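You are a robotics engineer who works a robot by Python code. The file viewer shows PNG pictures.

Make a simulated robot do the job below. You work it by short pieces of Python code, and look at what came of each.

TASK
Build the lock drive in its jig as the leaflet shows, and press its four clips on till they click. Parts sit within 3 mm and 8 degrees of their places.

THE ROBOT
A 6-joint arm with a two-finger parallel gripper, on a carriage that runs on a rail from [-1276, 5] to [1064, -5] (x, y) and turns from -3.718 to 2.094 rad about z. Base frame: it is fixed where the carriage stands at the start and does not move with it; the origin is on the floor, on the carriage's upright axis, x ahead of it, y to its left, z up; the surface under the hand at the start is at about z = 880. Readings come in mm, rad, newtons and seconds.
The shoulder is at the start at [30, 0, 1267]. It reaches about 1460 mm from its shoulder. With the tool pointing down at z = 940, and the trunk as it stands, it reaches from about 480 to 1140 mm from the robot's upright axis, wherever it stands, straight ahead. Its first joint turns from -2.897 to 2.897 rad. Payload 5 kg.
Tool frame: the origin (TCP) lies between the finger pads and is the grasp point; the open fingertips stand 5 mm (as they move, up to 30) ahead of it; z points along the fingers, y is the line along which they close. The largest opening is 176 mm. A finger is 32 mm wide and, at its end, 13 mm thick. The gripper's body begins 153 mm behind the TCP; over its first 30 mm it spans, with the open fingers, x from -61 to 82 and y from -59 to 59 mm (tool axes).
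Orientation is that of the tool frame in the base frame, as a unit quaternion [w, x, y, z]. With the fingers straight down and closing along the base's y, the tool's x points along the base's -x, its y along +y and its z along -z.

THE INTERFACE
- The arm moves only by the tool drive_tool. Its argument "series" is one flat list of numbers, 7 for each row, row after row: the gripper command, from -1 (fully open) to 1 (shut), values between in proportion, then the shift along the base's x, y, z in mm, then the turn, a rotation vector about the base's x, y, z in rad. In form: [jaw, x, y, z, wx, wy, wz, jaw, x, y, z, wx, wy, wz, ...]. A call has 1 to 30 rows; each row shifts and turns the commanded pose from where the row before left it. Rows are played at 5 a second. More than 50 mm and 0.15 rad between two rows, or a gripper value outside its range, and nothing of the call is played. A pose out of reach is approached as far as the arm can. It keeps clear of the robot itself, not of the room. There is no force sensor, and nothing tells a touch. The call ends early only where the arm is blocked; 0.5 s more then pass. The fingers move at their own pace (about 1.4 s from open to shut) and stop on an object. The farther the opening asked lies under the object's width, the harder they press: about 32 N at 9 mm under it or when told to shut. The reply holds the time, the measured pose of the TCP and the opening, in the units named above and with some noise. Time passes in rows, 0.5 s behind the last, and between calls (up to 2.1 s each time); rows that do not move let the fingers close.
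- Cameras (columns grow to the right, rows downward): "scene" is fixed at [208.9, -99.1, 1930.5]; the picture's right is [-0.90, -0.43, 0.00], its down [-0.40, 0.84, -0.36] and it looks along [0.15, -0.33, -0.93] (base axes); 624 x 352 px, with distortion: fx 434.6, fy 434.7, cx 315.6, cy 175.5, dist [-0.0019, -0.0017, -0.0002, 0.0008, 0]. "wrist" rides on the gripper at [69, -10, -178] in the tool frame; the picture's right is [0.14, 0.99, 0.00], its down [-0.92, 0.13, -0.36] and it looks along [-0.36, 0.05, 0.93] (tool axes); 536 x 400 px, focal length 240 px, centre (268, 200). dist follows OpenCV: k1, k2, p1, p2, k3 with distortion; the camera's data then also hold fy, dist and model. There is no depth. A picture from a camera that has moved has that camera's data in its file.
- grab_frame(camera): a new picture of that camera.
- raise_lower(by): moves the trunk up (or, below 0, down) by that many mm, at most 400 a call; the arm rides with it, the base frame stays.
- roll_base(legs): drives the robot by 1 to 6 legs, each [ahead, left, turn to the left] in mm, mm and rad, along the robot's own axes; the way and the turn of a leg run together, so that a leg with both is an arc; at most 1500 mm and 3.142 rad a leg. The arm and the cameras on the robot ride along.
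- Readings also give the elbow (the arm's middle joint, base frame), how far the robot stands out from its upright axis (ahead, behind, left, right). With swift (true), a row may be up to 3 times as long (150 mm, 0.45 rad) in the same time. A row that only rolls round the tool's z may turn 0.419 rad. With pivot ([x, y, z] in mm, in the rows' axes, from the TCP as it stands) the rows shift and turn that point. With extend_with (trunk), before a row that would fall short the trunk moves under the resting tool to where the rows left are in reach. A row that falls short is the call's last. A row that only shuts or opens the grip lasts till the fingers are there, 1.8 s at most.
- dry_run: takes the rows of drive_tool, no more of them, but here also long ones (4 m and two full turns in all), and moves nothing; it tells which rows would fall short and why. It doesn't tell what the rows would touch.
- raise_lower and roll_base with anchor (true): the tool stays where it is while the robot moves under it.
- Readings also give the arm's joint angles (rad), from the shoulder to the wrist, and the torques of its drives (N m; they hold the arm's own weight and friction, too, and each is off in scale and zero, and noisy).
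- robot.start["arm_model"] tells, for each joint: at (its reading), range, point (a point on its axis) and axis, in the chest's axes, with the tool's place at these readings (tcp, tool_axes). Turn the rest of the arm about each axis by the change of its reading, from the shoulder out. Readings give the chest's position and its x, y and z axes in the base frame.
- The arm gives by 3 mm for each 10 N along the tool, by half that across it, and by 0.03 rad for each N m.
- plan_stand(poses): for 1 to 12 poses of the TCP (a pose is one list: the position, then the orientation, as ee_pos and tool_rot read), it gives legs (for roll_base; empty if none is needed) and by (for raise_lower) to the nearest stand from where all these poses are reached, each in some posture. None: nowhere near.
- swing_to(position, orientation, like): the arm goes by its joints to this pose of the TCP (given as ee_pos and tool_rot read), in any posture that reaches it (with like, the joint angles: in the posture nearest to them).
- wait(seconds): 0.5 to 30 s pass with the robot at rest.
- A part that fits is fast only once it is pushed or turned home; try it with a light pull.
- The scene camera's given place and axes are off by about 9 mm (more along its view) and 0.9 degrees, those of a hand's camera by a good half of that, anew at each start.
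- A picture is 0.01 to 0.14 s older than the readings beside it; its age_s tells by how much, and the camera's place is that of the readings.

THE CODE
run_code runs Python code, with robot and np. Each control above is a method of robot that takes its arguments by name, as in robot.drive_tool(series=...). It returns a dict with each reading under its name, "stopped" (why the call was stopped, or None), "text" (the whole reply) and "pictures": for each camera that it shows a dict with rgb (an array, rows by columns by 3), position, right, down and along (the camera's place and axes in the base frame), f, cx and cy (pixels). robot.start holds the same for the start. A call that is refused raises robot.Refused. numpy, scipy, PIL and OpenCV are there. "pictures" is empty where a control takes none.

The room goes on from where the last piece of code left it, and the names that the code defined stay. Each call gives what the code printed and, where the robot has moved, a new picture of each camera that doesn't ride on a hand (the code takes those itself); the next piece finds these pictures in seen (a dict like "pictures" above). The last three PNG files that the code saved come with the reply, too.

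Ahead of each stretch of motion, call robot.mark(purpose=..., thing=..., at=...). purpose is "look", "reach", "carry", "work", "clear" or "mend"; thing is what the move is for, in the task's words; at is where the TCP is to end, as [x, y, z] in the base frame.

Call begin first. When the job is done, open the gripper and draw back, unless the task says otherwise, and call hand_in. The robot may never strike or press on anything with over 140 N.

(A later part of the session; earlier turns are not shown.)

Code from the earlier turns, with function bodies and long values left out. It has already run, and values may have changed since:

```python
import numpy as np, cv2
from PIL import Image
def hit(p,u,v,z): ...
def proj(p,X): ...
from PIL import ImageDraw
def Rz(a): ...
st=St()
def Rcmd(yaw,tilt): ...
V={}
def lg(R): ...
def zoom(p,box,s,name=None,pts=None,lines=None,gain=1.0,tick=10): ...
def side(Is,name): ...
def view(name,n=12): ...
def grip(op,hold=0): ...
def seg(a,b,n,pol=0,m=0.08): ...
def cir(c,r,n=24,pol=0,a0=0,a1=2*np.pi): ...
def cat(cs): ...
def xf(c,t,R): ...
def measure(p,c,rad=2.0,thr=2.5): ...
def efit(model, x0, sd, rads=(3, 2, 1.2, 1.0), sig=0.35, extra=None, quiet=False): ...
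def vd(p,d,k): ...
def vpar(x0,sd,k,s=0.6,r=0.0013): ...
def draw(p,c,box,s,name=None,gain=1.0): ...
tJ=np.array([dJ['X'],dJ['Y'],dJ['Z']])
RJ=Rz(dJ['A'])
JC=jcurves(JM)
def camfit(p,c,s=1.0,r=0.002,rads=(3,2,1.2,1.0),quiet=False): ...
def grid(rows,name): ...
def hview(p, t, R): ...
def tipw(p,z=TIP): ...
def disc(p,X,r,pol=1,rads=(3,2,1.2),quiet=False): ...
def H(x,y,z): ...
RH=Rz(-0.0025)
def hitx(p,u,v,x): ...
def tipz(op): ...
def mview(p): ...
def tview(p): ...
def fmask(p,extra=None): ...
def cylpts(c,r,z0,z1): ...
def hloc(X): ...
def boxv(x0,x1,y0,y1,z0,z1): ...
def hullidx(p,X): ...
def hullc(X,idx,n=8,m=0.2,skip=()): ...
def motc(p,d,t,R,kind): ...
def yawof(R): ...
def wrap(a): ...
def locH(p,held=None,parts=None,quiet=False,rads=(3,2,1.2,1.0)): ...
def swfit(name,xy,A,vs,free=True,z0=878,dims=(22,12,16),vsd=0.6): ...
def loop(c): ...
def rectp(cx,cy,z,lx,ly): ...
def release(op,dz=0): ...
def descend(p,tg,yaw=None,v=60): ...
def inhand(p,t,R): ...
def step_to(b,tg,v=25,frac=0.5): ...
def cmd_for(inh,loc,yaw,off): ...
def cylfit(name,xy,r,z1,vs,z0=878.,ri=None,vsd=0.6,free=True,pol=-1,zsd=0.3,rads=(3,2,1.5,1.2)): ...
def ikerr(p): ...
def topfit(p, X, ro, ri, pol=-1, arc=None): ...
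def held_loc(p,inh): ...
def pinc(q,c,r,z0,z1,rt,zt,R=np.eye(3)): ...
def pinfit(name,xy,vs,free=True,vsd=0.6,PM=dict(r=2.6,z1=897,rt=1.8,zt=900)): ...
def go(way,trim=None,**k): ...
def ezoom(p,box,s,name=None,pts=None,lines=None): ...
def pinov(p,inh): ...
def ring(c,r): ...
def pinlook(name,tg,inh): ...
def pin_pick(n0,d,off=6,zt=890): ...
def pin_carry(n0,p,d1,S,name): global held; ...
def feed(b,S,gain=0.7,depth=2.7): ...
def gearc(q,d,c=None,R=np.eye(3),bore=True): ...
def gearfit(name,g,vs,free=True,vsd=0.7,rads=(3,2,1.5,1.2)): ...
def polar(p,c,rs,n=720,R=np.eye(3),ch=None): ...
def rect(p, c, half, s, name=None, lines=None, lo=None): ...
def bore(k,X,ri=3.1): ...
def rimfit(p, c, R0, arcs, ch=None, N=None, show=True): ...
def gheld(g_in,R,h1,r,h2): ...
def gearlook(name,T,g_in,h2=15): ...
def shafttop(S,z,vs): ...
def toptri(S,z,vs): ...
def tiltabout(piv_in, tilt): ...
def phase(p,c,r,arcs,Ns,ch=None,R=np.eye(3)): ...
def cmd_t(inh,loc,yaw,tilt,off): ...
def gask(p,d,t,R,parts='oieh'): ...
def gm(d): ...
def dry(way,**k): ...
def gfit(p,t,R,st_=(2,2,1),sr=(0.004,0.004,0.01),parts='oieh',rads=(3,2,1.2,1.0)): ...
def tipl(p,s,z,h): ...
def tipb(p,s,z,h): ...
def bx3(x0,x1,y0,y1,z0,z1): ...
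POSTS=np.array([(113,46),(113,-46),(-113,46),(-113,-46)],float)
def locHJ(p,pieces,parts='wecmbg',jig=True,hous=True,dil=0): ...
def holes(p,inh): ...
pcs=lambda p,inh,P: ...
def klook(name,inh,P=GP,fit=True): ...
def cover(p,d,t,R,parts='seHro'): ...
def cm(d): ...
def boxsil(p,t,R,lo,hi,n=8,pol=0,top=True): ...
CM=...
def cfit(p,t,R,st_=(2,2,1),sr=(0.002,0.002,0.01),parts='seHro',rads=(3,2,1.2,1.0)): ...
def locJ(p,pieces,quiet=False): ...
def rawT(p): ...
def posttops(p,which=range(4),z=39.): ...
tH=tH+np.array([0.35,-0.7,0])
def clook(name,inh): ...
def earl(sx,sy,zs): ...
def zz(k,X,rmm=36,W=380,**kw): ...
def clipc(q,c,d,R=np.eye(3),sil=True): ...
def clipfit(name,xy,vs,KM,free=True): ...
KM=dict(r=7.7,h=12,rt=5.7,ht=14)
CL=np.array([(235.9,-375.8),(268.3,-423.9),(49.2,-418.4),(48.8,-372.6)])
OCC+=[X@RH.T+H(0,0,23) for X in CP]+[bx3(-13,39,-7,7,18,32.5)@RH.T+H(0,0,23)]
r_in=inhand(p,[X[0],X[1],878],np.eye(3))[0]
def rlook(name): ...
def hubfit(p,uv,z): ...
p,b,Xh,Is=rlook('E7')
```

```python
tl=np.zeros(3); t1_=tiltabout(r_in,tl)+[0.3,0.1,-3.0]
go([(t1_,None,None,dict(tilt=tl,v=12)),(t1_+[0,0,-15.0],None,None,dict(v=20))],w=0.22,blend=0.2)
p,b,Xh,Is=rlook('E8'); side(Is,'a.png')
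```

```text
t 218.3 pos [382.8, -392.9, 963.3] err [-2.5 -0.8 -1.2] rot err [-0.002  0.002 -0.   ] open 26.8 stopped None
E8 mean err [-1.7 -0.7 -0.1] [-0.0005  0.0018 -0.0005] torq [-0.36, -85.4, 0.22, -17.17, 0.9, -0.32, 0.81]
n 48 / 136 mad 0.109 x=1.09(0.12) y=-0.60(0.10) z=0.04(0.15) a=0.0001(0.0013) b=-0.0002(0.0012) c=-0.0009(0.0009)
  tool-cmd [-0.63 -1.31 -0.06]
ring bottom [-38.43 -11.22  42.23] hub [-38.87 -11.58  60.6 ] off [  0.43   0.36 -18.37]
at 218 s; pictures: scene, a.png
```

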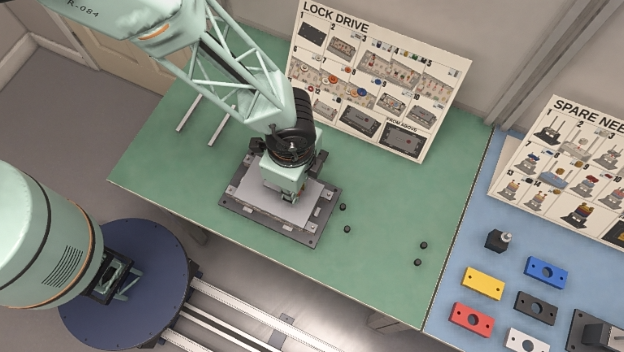

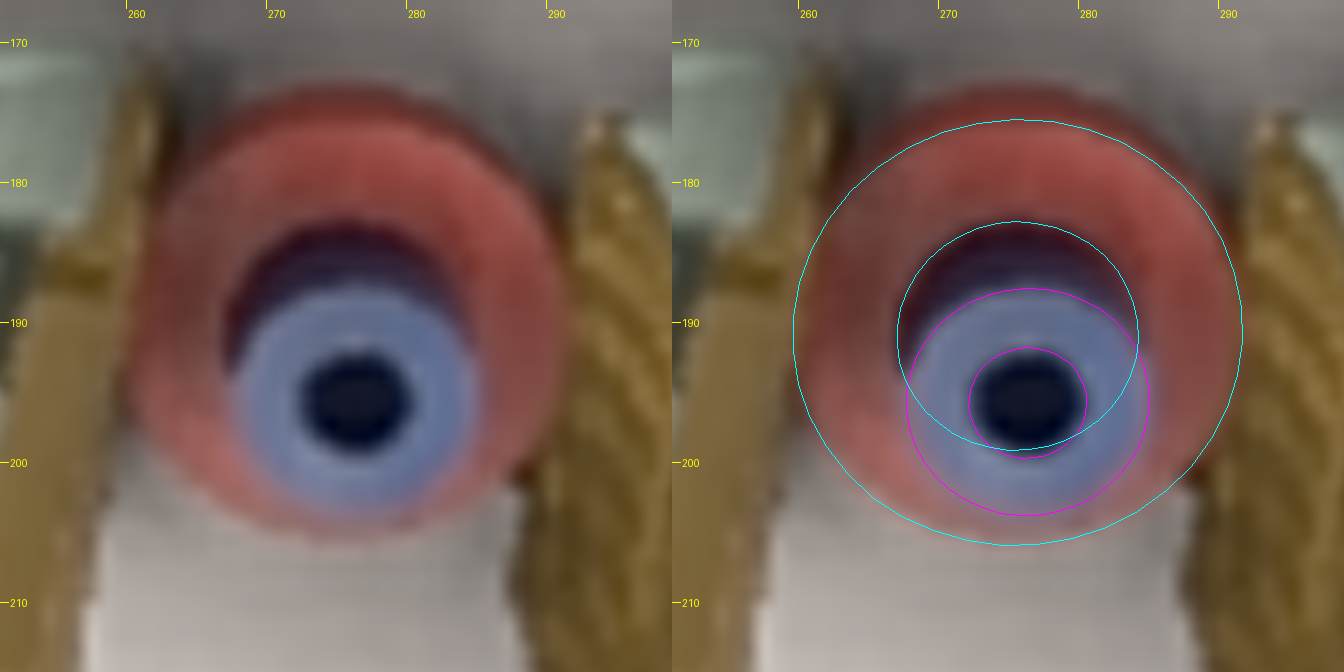

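```python
robot.mark(purpose='work',thing='red ring',at=[385,-392,962])
go([(st.p+[0,0,-2.6],None,None)],v=10,blend=0.15)
p,b,Xh,Is=rlook('E9'); zoom(p,(130,0,430,320),3,'a.png')
```

```text
t 219.0 pos [382.4, -393.2, 963.3] err [-2.9 -1.1  1.4] rot err [-0.002  0.002 -0.   ] open 26.8 stopped None
E9 mean err [-2.1 -1.   2.5] [-0.0007  0.0021 -0.0003] torq [0.39, -77.6, -0.66, -14.05, 1.01, 0.2, 0.71]
n 48 / 136 mad 0.132 x=1.08(0.13) y=-0.60(0.10) z=0.04(0.16) a=0.0000(0.0013) b=-0.0002(0.0012) c=-0.0007(0.0009)
  tool-cmd [-1.06 -1.62  2.51]
ring bottom [-38.87 -11.54  42.21] hub [-38.81 -11.54  60.6 ] off [ -0.06   0.01 -18.39]
at 219 s; pictures: scene, a.png
```

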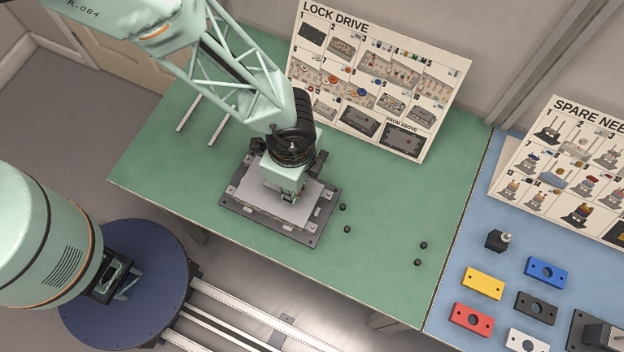

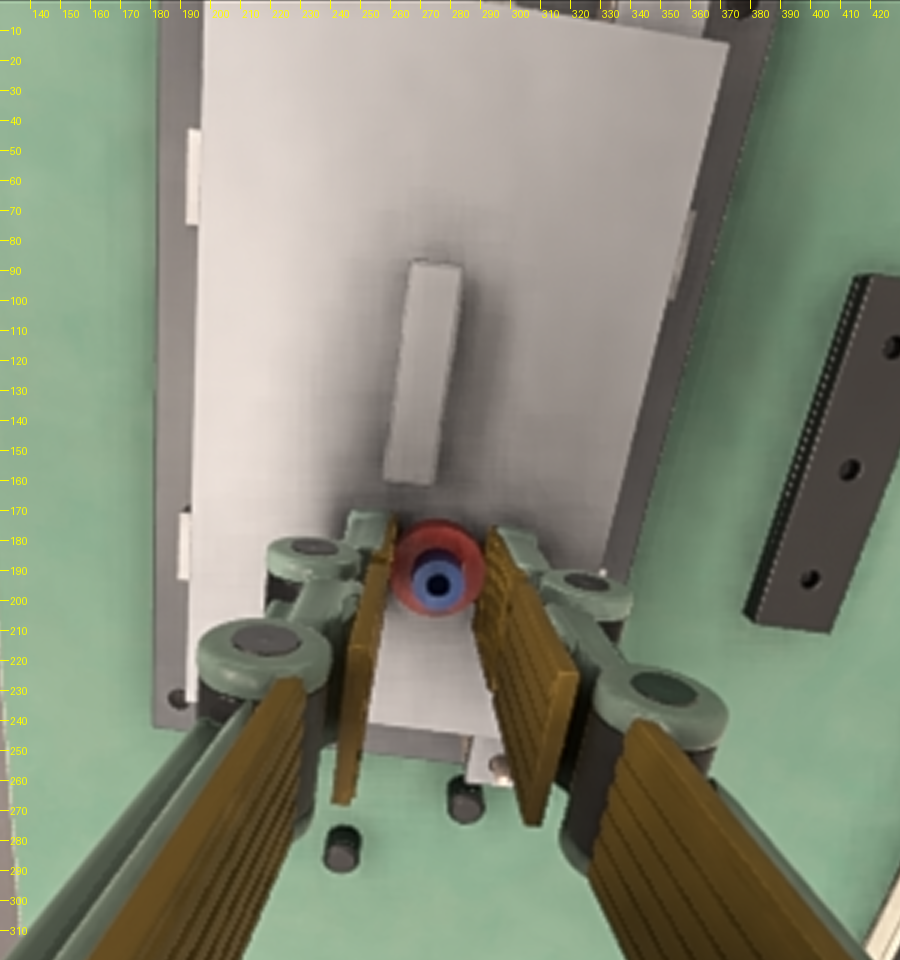

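```python
robot.mark(purpose='clear',thing='red ring',at=[385,-392,992])
release(37,3.3)
OCC.append(cylpts(H(-39,-11.5,0),14,931,940.5))
robot.mark(purpose='reach',thing='first clip',at=[264,-424,912])
hv=np.array([CL[1][0]-4.6+1.4,CL[1][1]-0.45+0.7,931])
go([([st.p[0],st.p[1],992],None,37,dict(v=130)),([285,-418,988],None,26),(hv+[0,0,28],None,26),(hv,None,26,dict(v=100))])
p=view('F0',24)
d,I=clipfit('k2',CL[1],['F0'],KM,free=False); print(tipw(p))
zoom(p,(100,0,460,300),4,'a.png')
```

```text
t 219.9 pos [381.8, -393.2, 964.7] err [-3.5 -1.1 -0.5] rot err [-0.002  0.002 -0.   ] open 36.7 stopped None
t 222.0 pos [263.5, -424.7, 930.4] err [-1.6 -1.1 -0.6] rot err [-0.002  0.002 -0.   ] open 26.2 stopped None
F0 mean err [-1.1 -1.2 -0.8] [-0.0008  0.0015 -0.0006] torq [1.07, -105.46, 1.26, -21.91, 0.8, 0.43, 0.84]
k2 {'x': 268.65, 'y': -424.73, 'r': 7.7, 'z0': 878.0, 'rt': 5.7, 'ht': 14.0}
[ 264.59107096 -424.43370545  900.47526632]
at 222 s; pictures: scene, a.png
```

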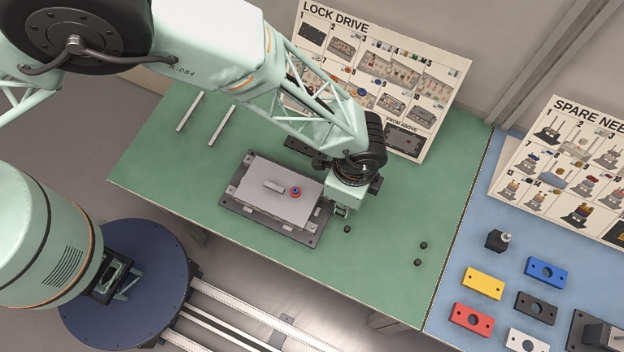

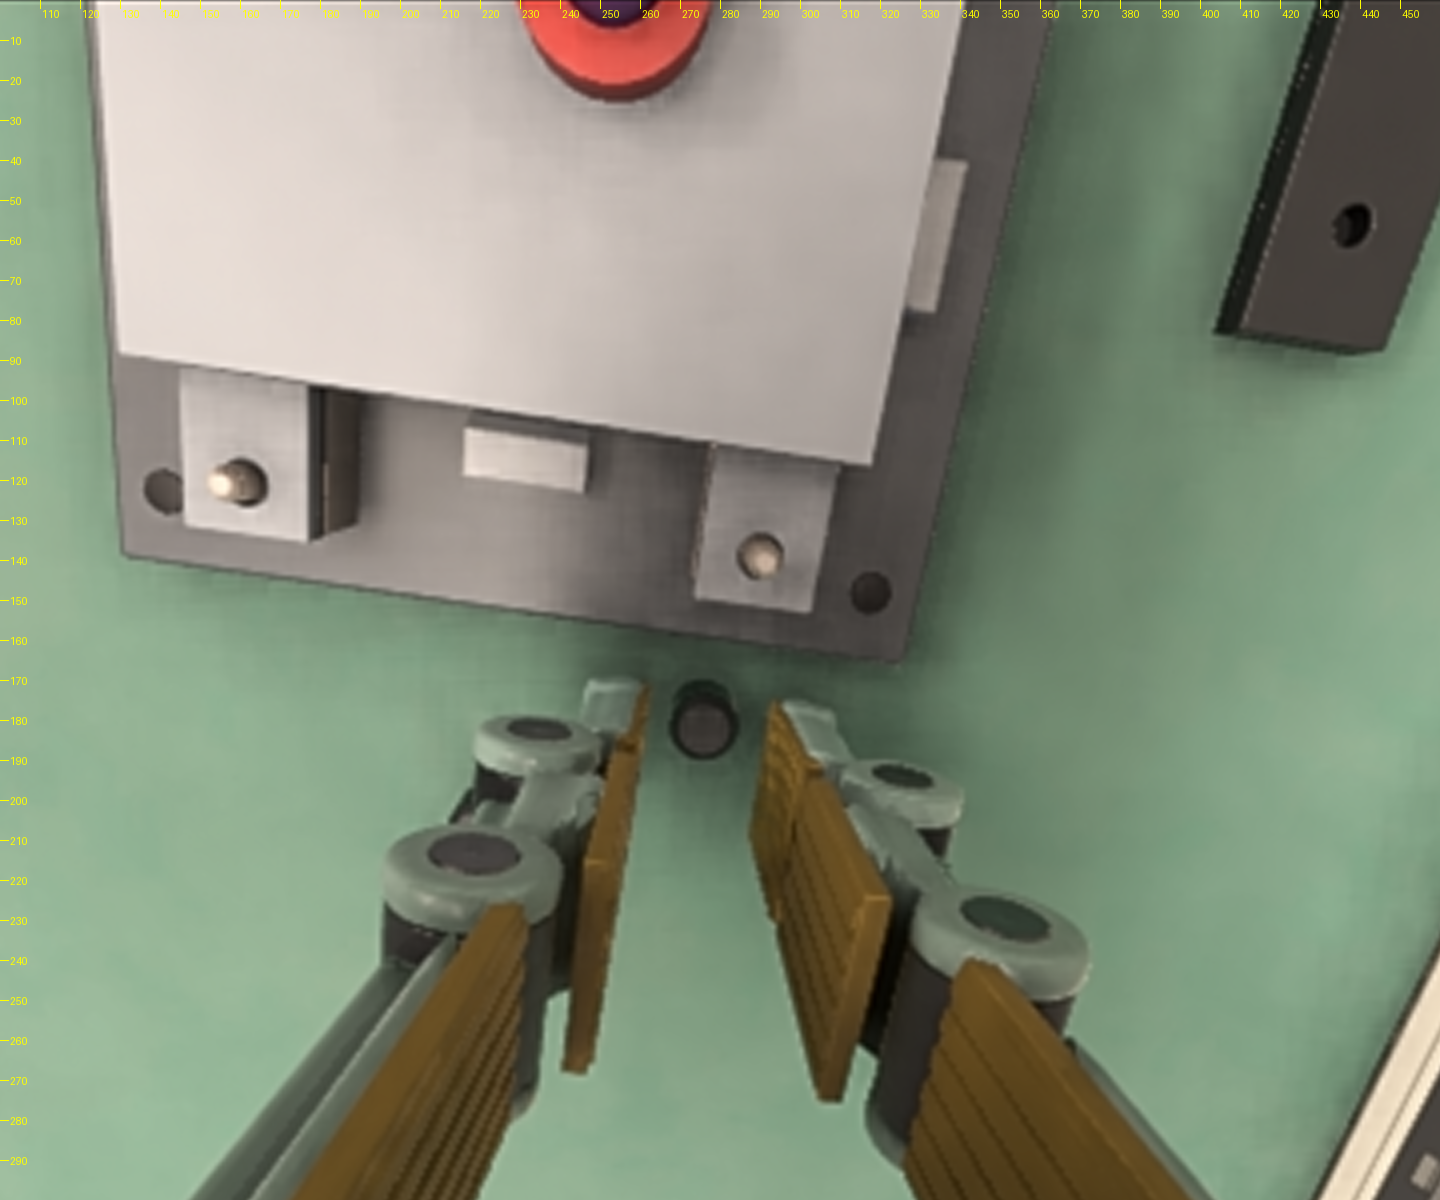

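```python
descend(p,[d['x']-4,d['y'],881.3],v=60)
grip(4)
p=view('F1',24); print(tipw(p))
d,I=clipfit('k2',(d['x'],d['y']),['F1'],KM,free=False)
q_in=inhand(p,[d['x'],d['y'],878],np.eye(3))[0]; print(q_in)
X=np.array([d['x'],d['y'],885]); u,v=proj(p,X); bxx=(int(u-18),int(v-18),int(u+18),int(v+18))
side([ezoom(p,bxx,16),ezoom(p,bxx,16,pts=proj(p,clipc(p,[d['x'],d['y'],878],KM)[0]))],'a.png')
```

```text
descend [  0.06  -0.3  -19.18] 0
t 223.0 pos [262.8, -425.6, 910.8] err [-2.4 -1.7 -1. ] rot err [-0.002  0.002 -0.   ] open 26.2 stopped None
t 223.8 pos [262.9, -425.7, 910.8] err [-2.3 -1.8 -1. ] rot err [-0.002  0.002 -0.   ] open 15.5 stopped None
F1 mean err [-1.5 -1.2 -1. ] [-0.001   0.0015 -0.0012] torq [1.86, -105.3, 0.29, -20.72, 0.93, 0.54, 0.86]
[ 264.23716233 -424.73679291  881.12670077]
k2 {'x': 268.15, 'y': -424.91, 'r': 7.7, 'z0': 878.0, 'rt': 5.7, 'ht': 14.0}
[ 4.52186743 -0.28669173 32.82095775]
at 224 s; pictures: scene, a.png
```

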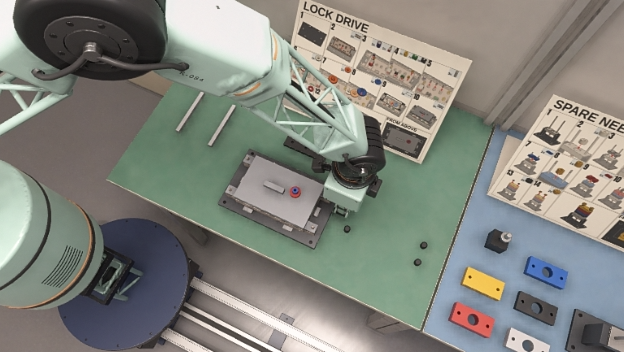

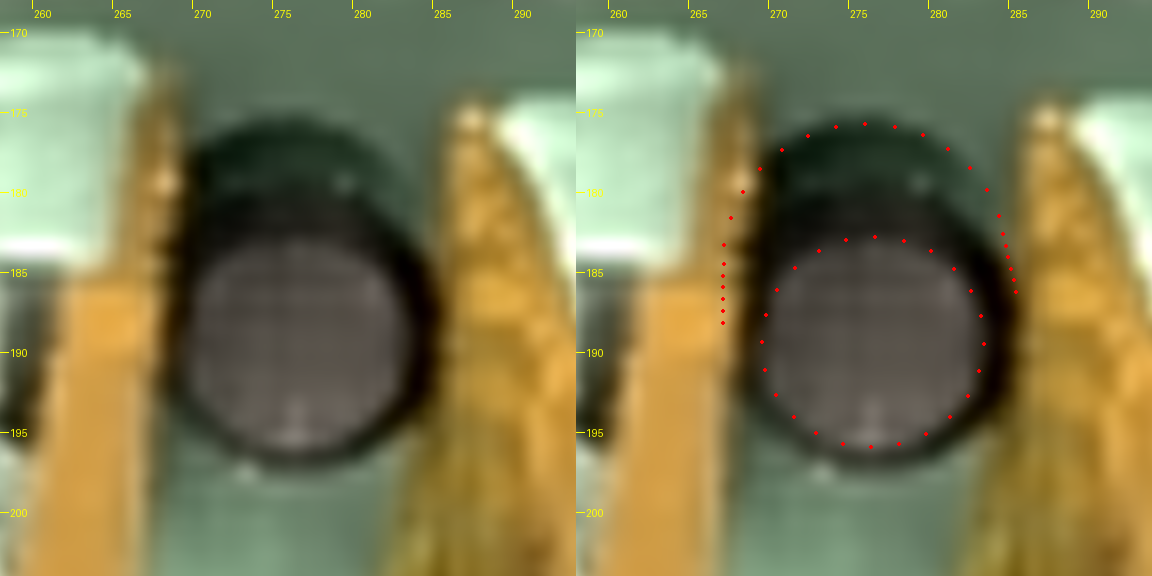

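```python
tK=H(-0.3,0.3,23); RK=RH.copy()
def covtop(p,d,t,R):
    # top-face edges only (cover top, ear tops, ear holes); occluded bits are dropped later
    cs=[seg([95,-60,d['h']],[95,60,d['h']],24),seg([95,60,d['h']],[-95,60,d['h']],36),seg([-95,60,d['h']],[-95,-60,d['h']],24),seg([-95,-60,d['h']],[95,-60,d['h']],36)]
    for sx in(1,-1):
        for sy in(1,-1):
            for y in(d['ey0'],d['ey1']): cs.append(seg([sx*104,sy*y,d['th']],[sx*d['ex'],sy*y,d['th']],6))
            cs.append(seg([sx*d['ex'],sy*d['ey0'],d['th']],[sx*d['ex'],sy*d['ey1'],d['th']],8))
    c=cat(cs); c=(c[0],c[1],np.where(np.arange(len(c[0]))<120,0,0)); return xf(c,t,R)
def vis_keep(p,c,polys,dil=2.0):
    uv=proj(p,c[0]); keep=np.ones(len(uv),bool)
    for P in polys:
        hull=cv2.convexHull(proj(p,P).astype(np.float32))
        keep&=np.array([cv2.pointPolygonTest(hull,(float(u),float(v)),True)<-dil for u,v in uv])
    return keep
def sub(c,k): return tuple(a[k] for a in c)
DONE=[]
def postpoly(i): return cylpts(H(*POSTS[i],0),8.2 if i in DONE else 3,tH[2]+28,tH[2]+(43 if i in DONE else 39))
def scene_keep(p,extra=[]):
    body=[bx3(-95,95,-60,60,-23,18.3)@RK.T+tK]; ears=[bx3(sx*95,sx*122,sy*35,sy*57,-23,5.2)@RK.T+tK for sx in(1,-1) for sy in(1,-1)]; posts=[postpoly(i) for i in range(4)]
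    c=covtop(p,CM,tK,RK); k=vis_keep(p,c,posts+extra+[cylpts(H(-39,-11.5,0),14,931,952)]); k[120:]&=vis_keep(p,sub(c,slice(120,None)),body)
    kj=vis_keep(p,xf(JC,tJ,RJ),body+ears+posts+extra); return k,kj
vs=['E0','E1','F0','F1']; KP={}
for k in vs:
    q=V[k]; rawT(q); fmask(q); KP[k]=scene_keep(q)
x0=dict(CM,jx=0,jy=0,jz=0,jc=0,p2x=-113,p2y=46,p3x=-113,p3y=-46,pz=39,pr=2); sd=dict(jx=1,jy=1,jz=1,jc=0.005,p2x=1,p2y=1,p3x=1,p3y=1,pz=1.5,pr=.3,h=.3,th=.5,ex=.3,ey0=.3,ey1=.3)
for k in vs: vpar(x0,sd,k+'_',1.5,0.0013)
def sm(d):
    o=[]
    for k in vs:
        q=vd(V[k],d,k+'_'); c=cat([sub(covtop(q,d,tK,RK),KP[k][0]),sub(xf(JC,tJ+[d['jx'],d['jy'],d['jz']],Rz(d['jc'])@RJ),KP[k][1])]+[cir(H(d['p%dx'%i],d['p%dy'%i],d['pz']),d['pr'],14,1) for i in(2,3)]); o.append((q,c))
    return o
dS=efit(sm,x0,sd,rads=(3,2,1.5,1.2,1.0),quiet=True); print({k:round(float(v),3) for k,v in dS.items() if k in sd})
M=sm(dS)
rows=[[ezoom(q,(int(u-12),int(v-12),int(u+12),int(v+12)),9,pts=proj(q,c[0])) for q,c in M for u,v in [proj(q,H(*POSTS[i],36))]] for i in(2,3)]
rows=[rows[0]+rows[1],[draw(*M[1],(230,0,536,160),3),draw(*M[3],(100,0,400,160),3)]]
grid(rows,'a.png')
```

```text
{'h': 18.581, 'th': 5.241, 'ex': 122.238, 'ey0': 35.219, 'ey1': 57.148, 'jx': -0.345, 'jy': 0.553, 'jz': -1.901, 'jc': -0.0, 'p2x': -113.543, 'p2y': 46.573, 'p3x': -113.605, 'p3y': -45.986, 'pz': 37.926, 'pr': 1.667, 'E0_x': -0.407, 'E0_y': -0.472, 'E0_z': -0.214, 'E0_a': 0.0, 'E0_b': -0.002, 'E0_c': -0.001, 'E1_x': -0.138, 'E1_y': -0.405, 'E1_z': -0.677, 'E1_a': 0.0, 'E1_b': -0.001, 'E1_c': -0.002, 'F0_x': -0.151, 'F0_y': 0.322, 'F0_z': -0.988, 'F0_a': -0.001, 'F0_b': 0.001, 'F0_c': -0.001, 'F1_x': 0.61, 'F1_y': -0.681, 'F1_z': -0.172, 'F1_a': -0.0, 'F1_b': 0.002, 'F1_c': 0.0}
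at 224 s; pictures: a.png
```

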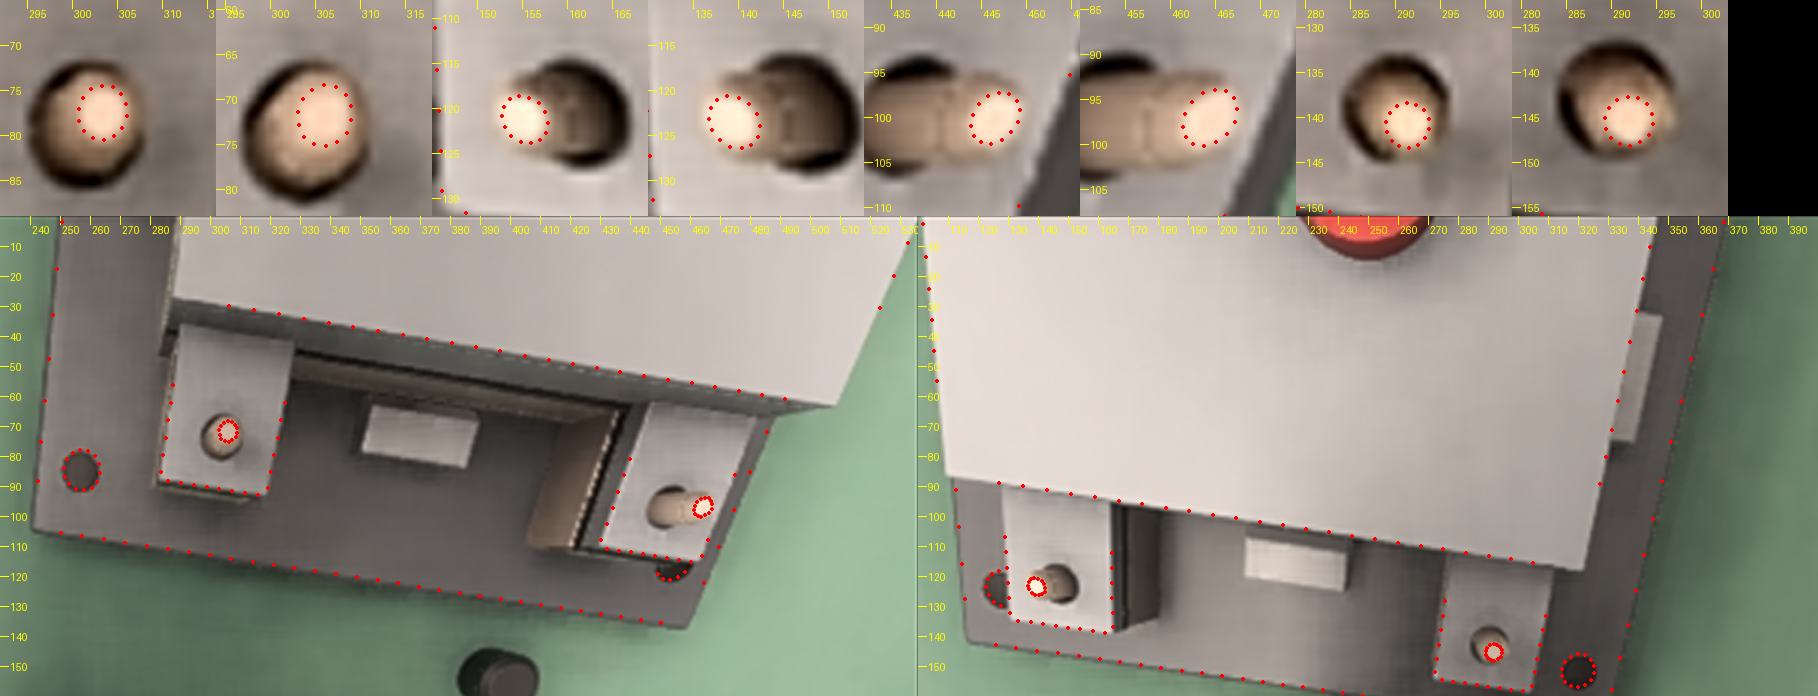

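```python
CM2=dict(CM); CM2.update({k:float(dS[k]) for k in('h','th','ex','ey0','ey1')})
tJ2=tJ+[dS['jx'],dS['jy'],dS['jz']]
PT={2:np.array([dS['p2x'],dS['p2y'],dS['pz']]),3:np.array([dS['p3x'],dS['p3y'],dS['pz']])}
def locK(p,extra=[],jig=True,quiet=False):
    fmask(p,extra); k,kj=scene_keep(p)
    cs=[sub(covtop(p,CM2,tK,RK),k)]+([sub(xf(JC,tJ2,RJ),kj)] if jig else [])+[cir(H(*PT[i]),1.67,14,1) for i in PT if i not in DONE]
    c=cat(cs); camfit(p,c,1.5,0.0013,quiet=quiet); t,R=p['T']; print('  tool-cmd',(t-p['cmd'][0]).round(2),lg(R@Rcmd(*p['cmd'][1:]).T).round(4)); return c
def qlook(name,i,n=24):
    p=view(name,n); t,R=p['T']; X=t+R@q_in; q=dict(p); q.pop('mask',None)
    top=t+R@(q_in+[0,0,-14]); Xt=disc(q,top,5.7,1,rads=(2,1.5,1.2),quiet=True); print('  clip top in hand, shift',(Xt-top).round(2))
    c=locK(p,[cylpts(X,8.2,X[2],X[2]+14)]); b=held_loc(p,q_in); print('clip bottom',b.round(2),'off',(b-PT[i]).round(2))
    m,n,ok=measure(p,c,1.2); t,R=p['T']; X=t+R@q_in
    u,v=proj(p,X+[0,0,5]); bxx=(int(u-24),int(v-24),int(u+24),int(v+24))
    return p,b,[zoom(p,(100,0,460,300),2,pts=m[ok]),ezoom(p,bxx,12,lines=[ring(H(*PT[i]),3),(ring(H(PT[i][0],PT[i][1],28.2),3.85),(0,255,255))])]
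tg=cmd_t(q_in,PT[3]+[0,0,3.2],-np.pi,np.zeros(3),[-1.4,-1.2,-1.4]); print(tg)
robot.mark(purpose='carry',thing='first clip',at=[float(x) for x in tg])
go([(st.p+[0,0,45],None,None,dict(v=130)),([st.p[0]+12,st.p[1]-1,977],None,None,dict(v=130)),([tg[0]-1,tg[1],978],None,None,dict(v=110)),(tg,None,None,dict(v=45))],blend=0.3)
p,b,Is=qlook('F2',3); side(Is,'a.png')
```

```text
[ 307.40811277 -426.78814884  965.24715686]
t 225.5 pos [303.7, -428.1, 964.3] err [-3.7 -1.3 -0.9] rot err [-0.002 -0.    -0.   ] open 15.5 stopped None
F2 mean err [-2.7 -0.5 -0.8] [-0.0008  0.0007  0.0008] torq [0.43, -101.8, -0.26, -20.94, 0.98, 0.49, 0.55]
  clip top in hand, shift [-0.05  0.01  0.  ]
n 159 / 369 mad 0.159 x=1.77(0.11) y=-0.22(0.08) z=0.19(0.16) a=0.0003(0.0010) b=0.0008(0.0011) c=-0.0010(0.0007)
  tool-cmd [-0.92 -0.75 -0.57] [-0.0006  0.0014 -0.0001]
clip bottom [-113.17  -45.55   41.95] off [0.44 0.43 4.02]
at 226 s; pictures: scene, a.png
```

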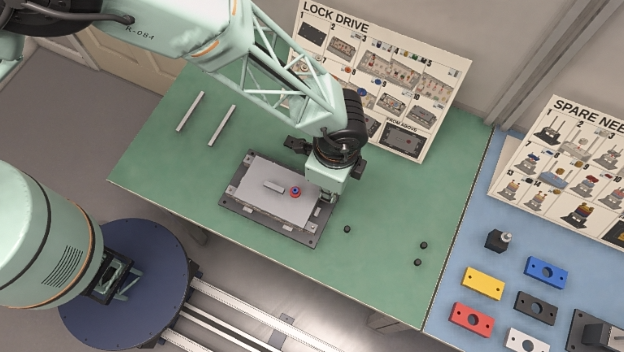

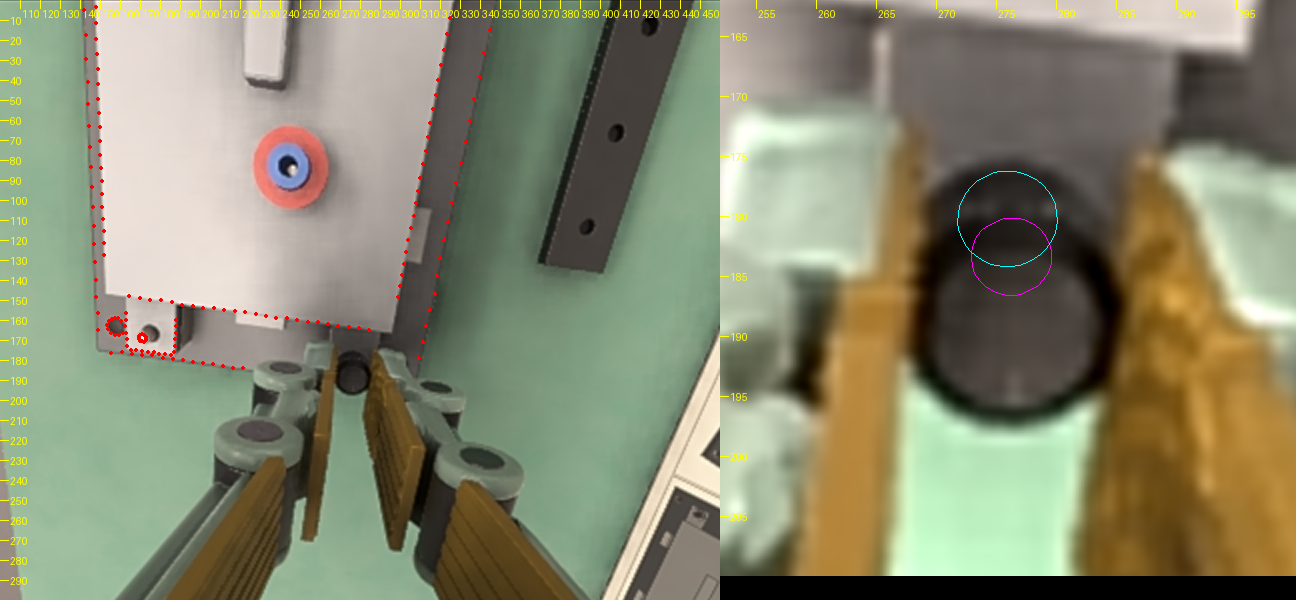

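```python
go([(st.p+[-0.35,-0.4,-2],None,None),(st.p+[-0.35,-0.4,-6.8],None,None)],v=12,blend=0.2)
p,b,Is=qlook('F3',3); side(Is,'a.png')
```

```text
t 226.7 pos [305.3, -428.7, 957.5] err [-1.8 -1.5 -0.9] rot err [-0.002  0.002 -0.   ] open 15.5 stopped None
F3 mean err [-1.7 -0.9 -1.7] [-0.0013  0.0013 -0.0008] torq [1.77, -100.23, 0.63, -21.78, 1.12, 0.42, 0.82]
  clip top in hand, shift [-0.05  0.04  0.  ]
n 157 / 365 mad 0.154 x=0.63(0.10) y=-0.26(0.08) z=0.34(0.16) a=-0.0001(0.0010) b=0.0006(0.0011) c=-0.0006(0.0006)
  tool-cmd [-1.06 -1.16 -1.34] [-0.0014  0.0019 -0.0015]
clip bottom [-113.68  -46.4    34.38] off [-0.08 -0.42 -3.55]
at 227 s; pictures: scene, a.png
```

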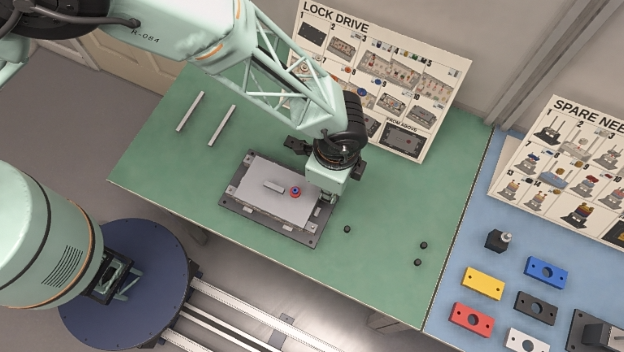

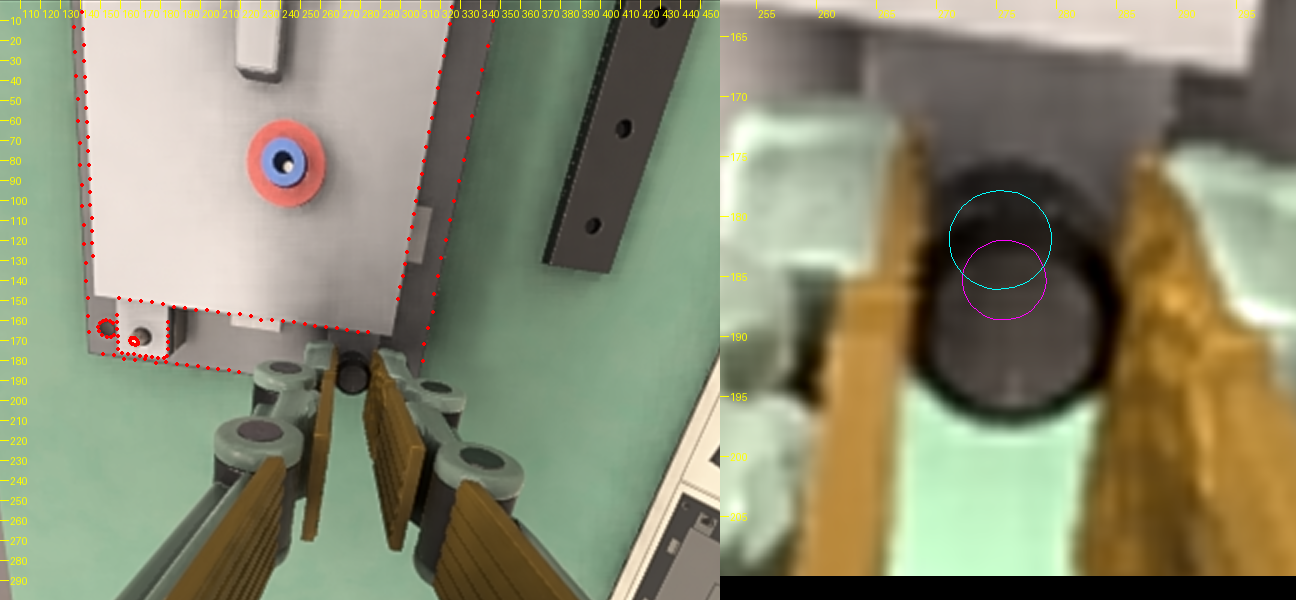

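```python
robot.mark(purpose='work',thing='first clip',at=[307,-427,951])
go([(st.p+[0,0.2,-8.0],None,None)],v=14,blend=0.2)
p,b,Is=qlook('F4',3); side(Is,'a.png')
```

```text
t 227.5 pos [305.4, -428.6, 953.7] err [-1.7 -1.6  3.3] rot err [-0.002 -0.    -0.   ] open 15.5 stopped None
F4 mean err [-1.4 -1.2  2.7] [-0.0001 -0.0007 -0.0002] torq [1.95, -89.19, 0.32, -16.39, 1.05, -0.07, 0.82]
  clip top in hand, shift [-0.05  0.04  0.  ]
n 154 / 363 mad 0.168 x=0.64(0.10) y=0.15(0.08) z=-0.27(0.16) a=-0.0013(0.0010) b=0.0006(0.0011) c=-0.0013(0.0007)
  tool-cmd [-0.76 -1.06  2.47] [-0.0014 -0.0002 -0.0015]
clip bottom [-113.31  -46.1    30.2 ] off [ 0.29 -0.11 -7.73]
at 228 s; pictures: scene, a.png
```

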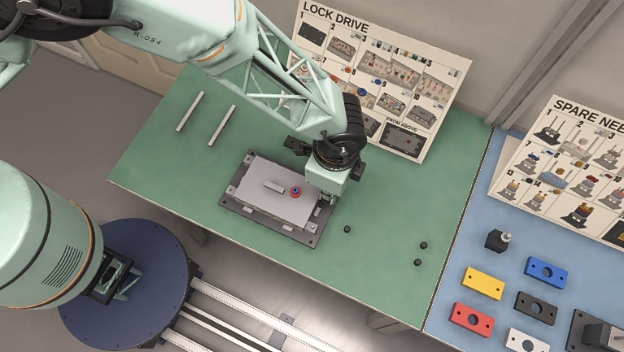

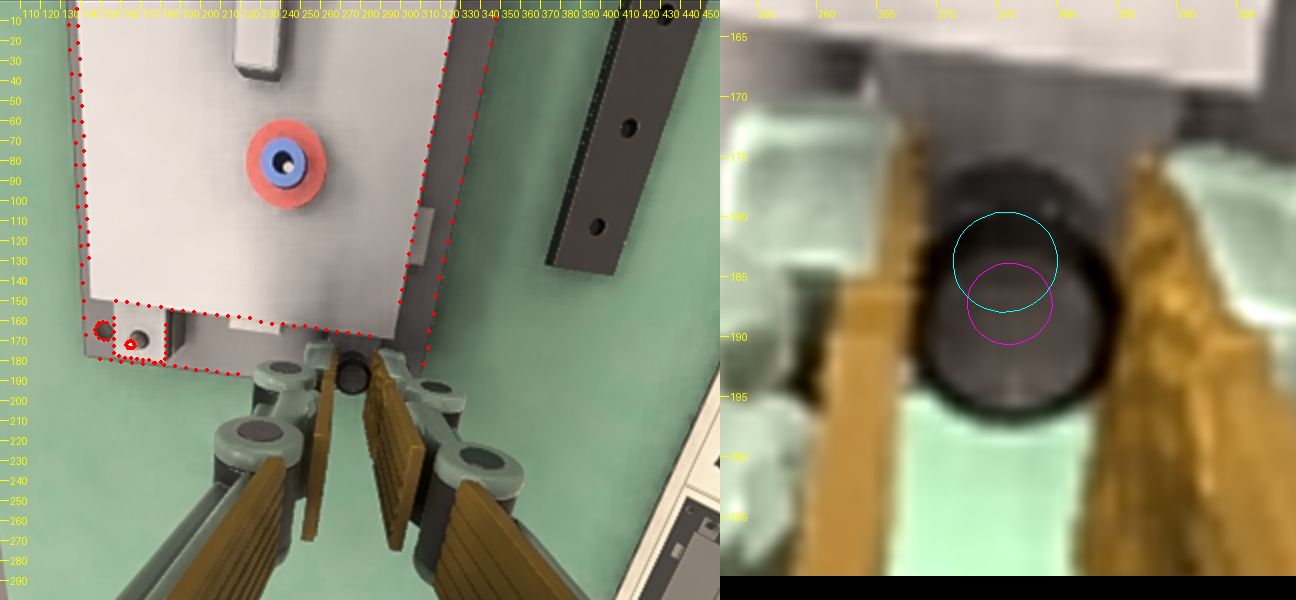

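```python
go([(st.p+[0,0,-5.0],None,None)],v=12,blend=0.2)
p,b,Is=qlook('F5',3); side(Is,'a.png')
```

```text
t 228.5 pos [305.4, -428.6, 953.6] err [-1.7 -1.6  8.2] rot err [ 0.  0. -0.] open 15.5 stopped None
F5 mean err [-1.5 -1.2  7.7] [ 0.0008 -0.0012 -0.0002] torq [1.54, -72.33, 0.67, -12.29, 1.02, -0.57, 0.79]
  clip top in hand, shift [-0.03  0.05  0.  ]
n 153 / 363 mad 0.147 x=0.84(0.10) y=0.15(0.08) z=-0.53(0.16) a=-0.0017(0.0010) b=0.0004(0.0011) c=-0.0012(0.0007)
  tool-cmd [-0.63 -1.05  7.13] [-0.0009 -0.0008 -0.0014]
clip bottom [-113.15  -46.07   29.85] off [ 0.45 -0.08 -8.07]
at 229 s; pictures: scene, a.png
```

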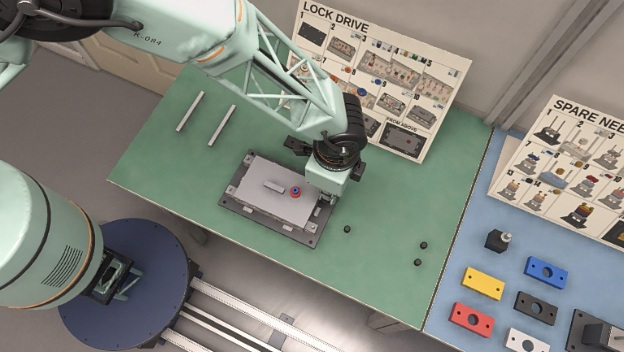

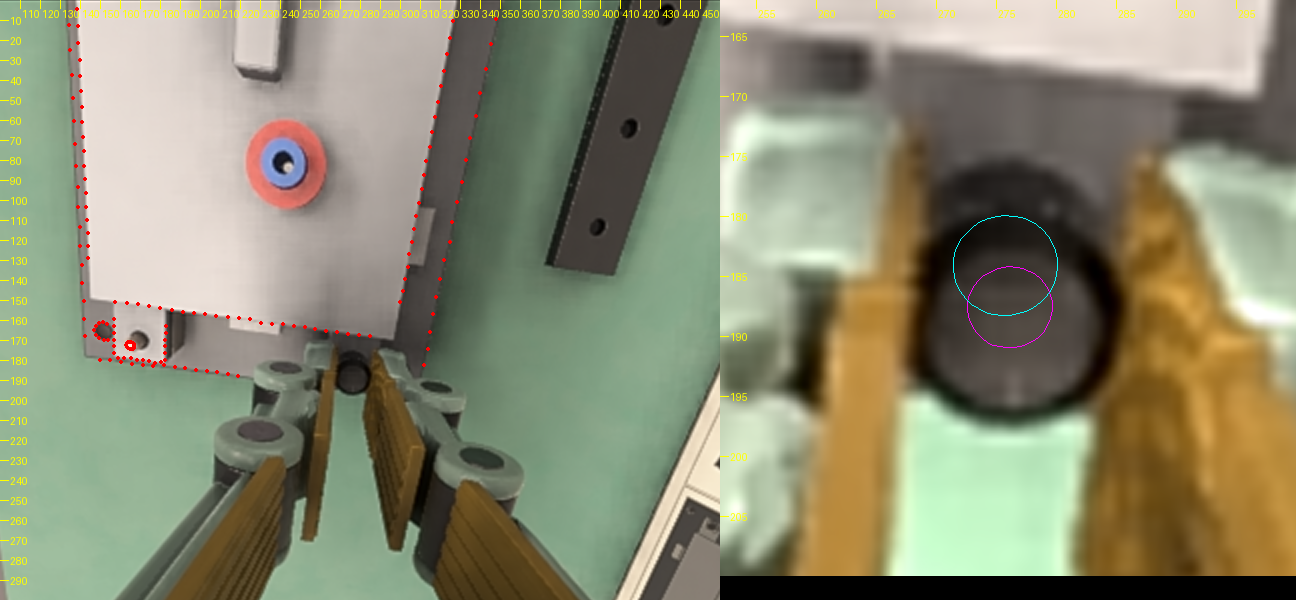

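```python
def tridisc(vs,X0,r,pol=1):
    rays=[]
    for k in vs:
        p=V[k]; X=np.array(X0,float); q=dict(p); q.pop('mask',None)
        for it in range(2): X=disc(q,X,r,pol,rads=(2,1.5,1.2),quiet=True)
        o=np.array(p['position']); dv=(X-o)/np.linalg.norm(X-o); rays.append((o,dv)); print(' ',k,X.round(2),(dv[:2]/dv[2]).round(2))
    A=sum(np.eye(3)-np.outer(d,d) for o,d in rays); bb=sum((np.eye(3)-np.outer(d,d))@o for o,d in rays); X=np.linalg.solve(A,bb); print(X.round(2)); return X
for jig in (True,False):
    for k in ['E0','E1','F0','F1']: rawT(V[k]); locK(V[k],jig=jig,quiet=True)
    X=tridisc(['E0','E1','F0'],[268.4,-424.6,892],5.7)
    print('F1 TCP z',V['F1']['T'][0][2],'top below TCP',V['F1']['T'][0][2]-X[2])
```

```text
tool-cmd [-1.3  -0.64 -1.28] [-0.0006 -0.005  -0.0016]
  tool-cmd [-1.93 -1.34 -1.35] [-0.0005 -0.0037 -0.0015]
  tool-cmd [-1.21 -0.9  -1.8 ] [-0.0014  0.0024 -0.0012]
  tool-cmd [-0.86 -1.9  -1.15] [-0.0014  0.0033 -0.0011]
  E0 [ 268.5  -423.36  892.  ] [0.11 0.54]
  E1 [ 268.47 -423.27  892.  ] [0.11 0.57]
  F0 [ 268.69 -424.37  892.  ] [0.3  0.08]
[ 268.2  -424.48  889.96]
F1 TCP z 910.6735748176783 top below TCP 20.716076245115687
  tool-cmd [-1.33 -0.57 -1.04] [-0.0008 -0.0035 -0.0019]
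  tool-cmd [-1.97 -1.31 -1.2 ] [-0.0003 -0.0029 -0.0014]
  tool-cmd [-1.21 -0.86 -1.95] [-0.001   0.0017 -0.0015]
  tool-cmd [-0.81 -1.88 -1.31] [-0.001   0.0016 -0.0012]
  E0 [ 268.37 -423.41  892.  ] [0.11 0.54]
  E1 [ 268.41 -423.29  892.  ] [0.12 0.57]
  F0 [ 268.76 -424.31  892.  ] [0.3  0.08]
[ 268.16 -424.46  890.  ]
F1 TCP z 910.516715609931 top below TCP 20.514382390010837
at 229 s; pictures: none, as the robot has not moved
```

```python
def face(p,y,xs=(-122,-97),zs=(-8,32),s=14):
    gx=np.arange(xs[0]-4,xs[1],1/s); gz=np.arange(zs[1],zs[0],-1/s); X,Z=np.meshgrid(gx,gz)
    P=np.c_[X.ravel(),np.full(X.size,y),Z.ravel()-23]@RK.T+tK; uv=proj(p,P)-.5
    im=cv2.remap(p['rgb'].astype(np.float32),uv[:,0].reshape(X.shape).astype(np.float32),uv[:,1].reshape(X.shape).astype(np.float32),cv2.INTER_LANCZOS4)
    I=Image.fromarray(np.clip((np.clip(im,0,255)/255)**(1/1.6)*255,0,255).astype(np.uint8)); d=ImageDraw.Draw(I)
    for z in range(zs[0],zs[1],2): d.line([(0,(zs[1]-z)*s),(8,(zs[1]-z)*s)],fill=(255,255,0)); d.text((10,(zs[1]-z)*s-5),str(z),fill=(255,255,0))
    return I
for k in ['E0','E1','F0','F1']: rawT(V[k]); locK(V[k],quiet=True)
side([face(V['E0'],-35),face(V['E1'],-35),face(V['F0'],35),face(V['F1'],35)],'a.png')
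```

```text
tool-cmd [-1.3  -0.64 -1.28] [-0.0006 -0.005  -0.0016]
  tool-cmd [-1.93 -1.34 -1.35] [-0.0005 -0.0037 -0.0015]
  tool-cmd [-1.21 -0.9  -1.8 ] [-0.0014  0.0024 -0.0012]
  tool-cmd [-0.86 -1.9  -1.15] [-0.0014  0.0033 -0.0011]
at 229 s; pictures: a.png
```

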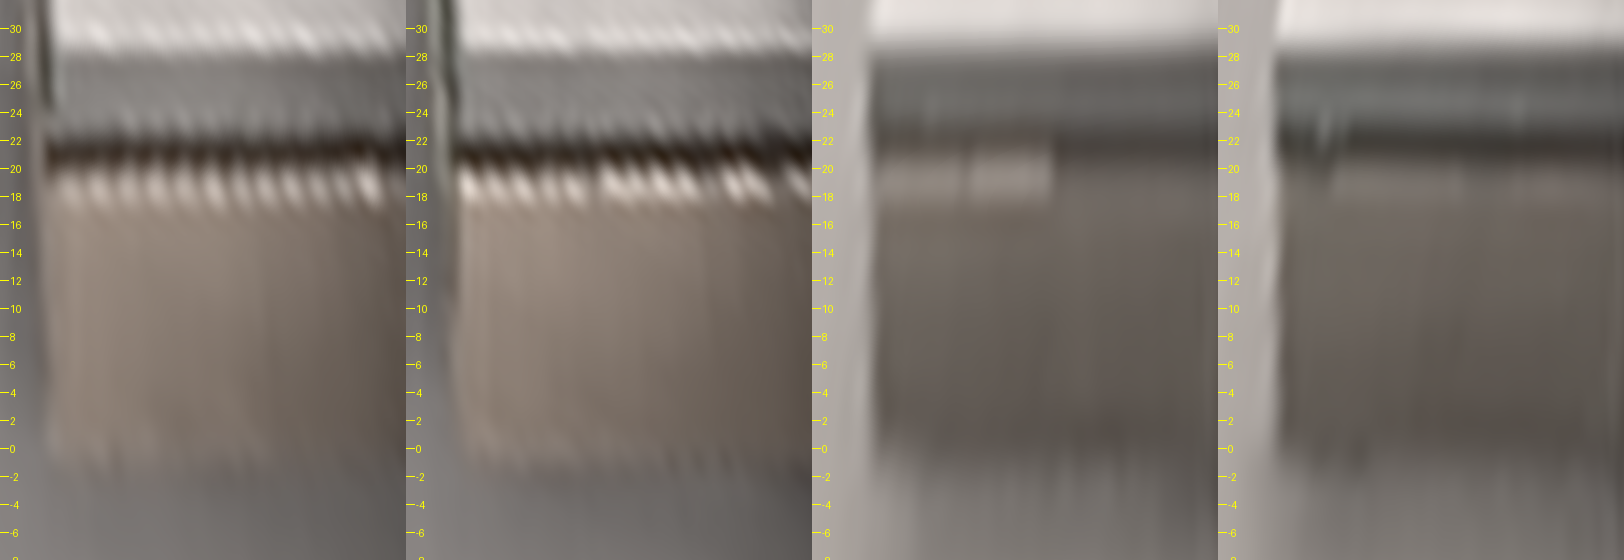

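```python
go([(st.p+[0,0,8.4+2.5],None,None)],v=14,blend=0.2)
def both(p):
    t,R=p['T']; X=t+R@q_in; ex=[cylpts(X,8.2,X[2],X[2]+14)]; fmask(p,ex); k,kj=scene_keep(p); T0=p['T']; out=[]
    for c in (sub(covtop(p,CM2,tK,RK),k),sub(xf(JC,tJ2,RJ),kj)):
        q=dict(p); rawT(q); camfit(q,c,2.0,0.0008 if len(out) else 0.004,quiet=True); out.append(held_loc(q,q_in).round(2))
    print('  clip bottom against cover',out[0],'against jig',out[1])
p,b,Is=qlook('F6',3); both(p); both(V['F5']); both(V['F4']); both(V['F3'])
bxx=(240,145,320,205); side([ezoom(V['F5'],bxx,10),ezoom(p,bxx,10)],'a.png')
```

```text
t 229.8 pos [304.8, -428.1, 953.5] err [-2.3 -1.1 -2.8] rot err [-0.     0.004 -0.   ] open 15.5 stopped None
F6 mean err [-1.4 -1.1 -2. ] [-0.001   0.0042 -0.0003] torq [2.07, -101.56, 1.79, -23.21, 1.24, -0.18, 0.58]
  clip top in hand, shift [-0.06  0.03  0.  ]
n 150 / 363 mad 0.182 x=1.24(0.10) y=-0.32(0.08) z=-0.87(0.16) a=-0.0007(0.0010) b=-0.0001(0.0010) c=-0.0006(0.0007)
  tool-cmd [-0.12 -1.38 -2.92] [-0.0018  0.0041 -0.0009]
clip bottom [-112.81  -46.42   30.69] off [ 0.8  -0.44 -7.24]
  clip bottom against cover [-112.9   -46.34   30.22] against jig [-113.97  -46.73   31.5 ]
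  clip bottom against cover [-113.21  -45.96   29.58] against jig [-113.45  -46.47   30.25]
  clip bottom against cover [-113.37  -46.     29.98] against jig [-113.66  -46.43   30.59]
  clip bottom against cover [-113.71  -46.34   34.14] against jig [-113.64  -46.56   34.92]
at 230 s; pictures: scene, a.png
```

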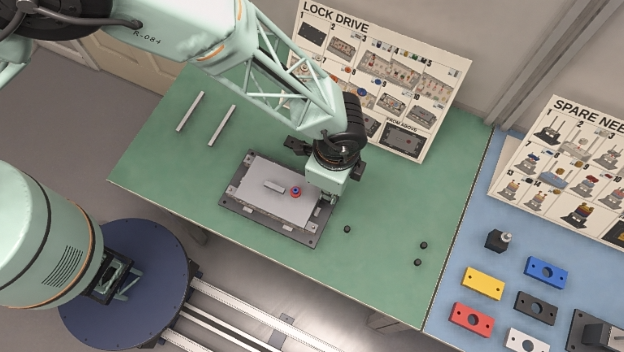

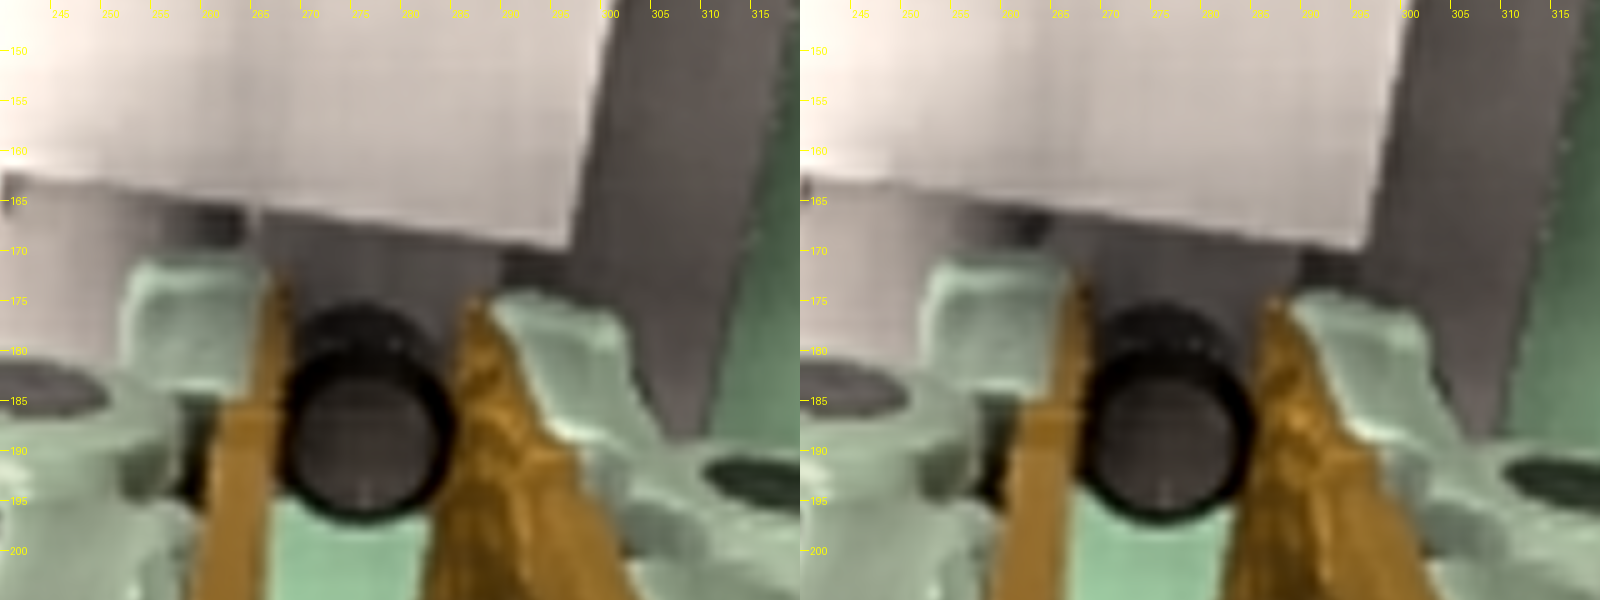

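```python
go([(st.p+[0,0,2.0],None,None)],v=10,blend=0.15)
p,b,Is=qlook('F7',3); both(p)
side([ezoom(V['F5'],bxx,10),ezoom(p,bxx,10)],'a.png')
```

```text
t 230.4 pos [305.1, -428.8, 956.2] err [-2.  -1.8 -2.1] rot err [ 0.002  0.004 -0.   ] open 15.5 stopped None
F7 mean err [-1.8 -0.9 -1.6] [ 0.0009  0.0041 -0.0005] torq [0.7, -106.05, 0.88, -23.53, 0.75, 0.18, 1.03]
  clip top in hand, shift [-0.03  0.05  0.  ]
n 153 / 365 mad 0.241 x=1.79(0.10) y=-0.89(0.09) z=-2.84(0.18) a=-0.0019(0.0010) b=0.0001(0.0011) c=0.0004(0.0007)
  tool-cmd [-0.01 -1.83 -4.4 ] [-0.001   0.0042 -0.0001]
clip bottom [-112.7   -46.84   31.2 ] off [ 0.9  -0.86 -6.72]
  clip bottom against cover [-112.75  -46.76   30.62] against jig [-112.99  -46.22   36.32]
at 231 s; pictures: scene, a.png
```

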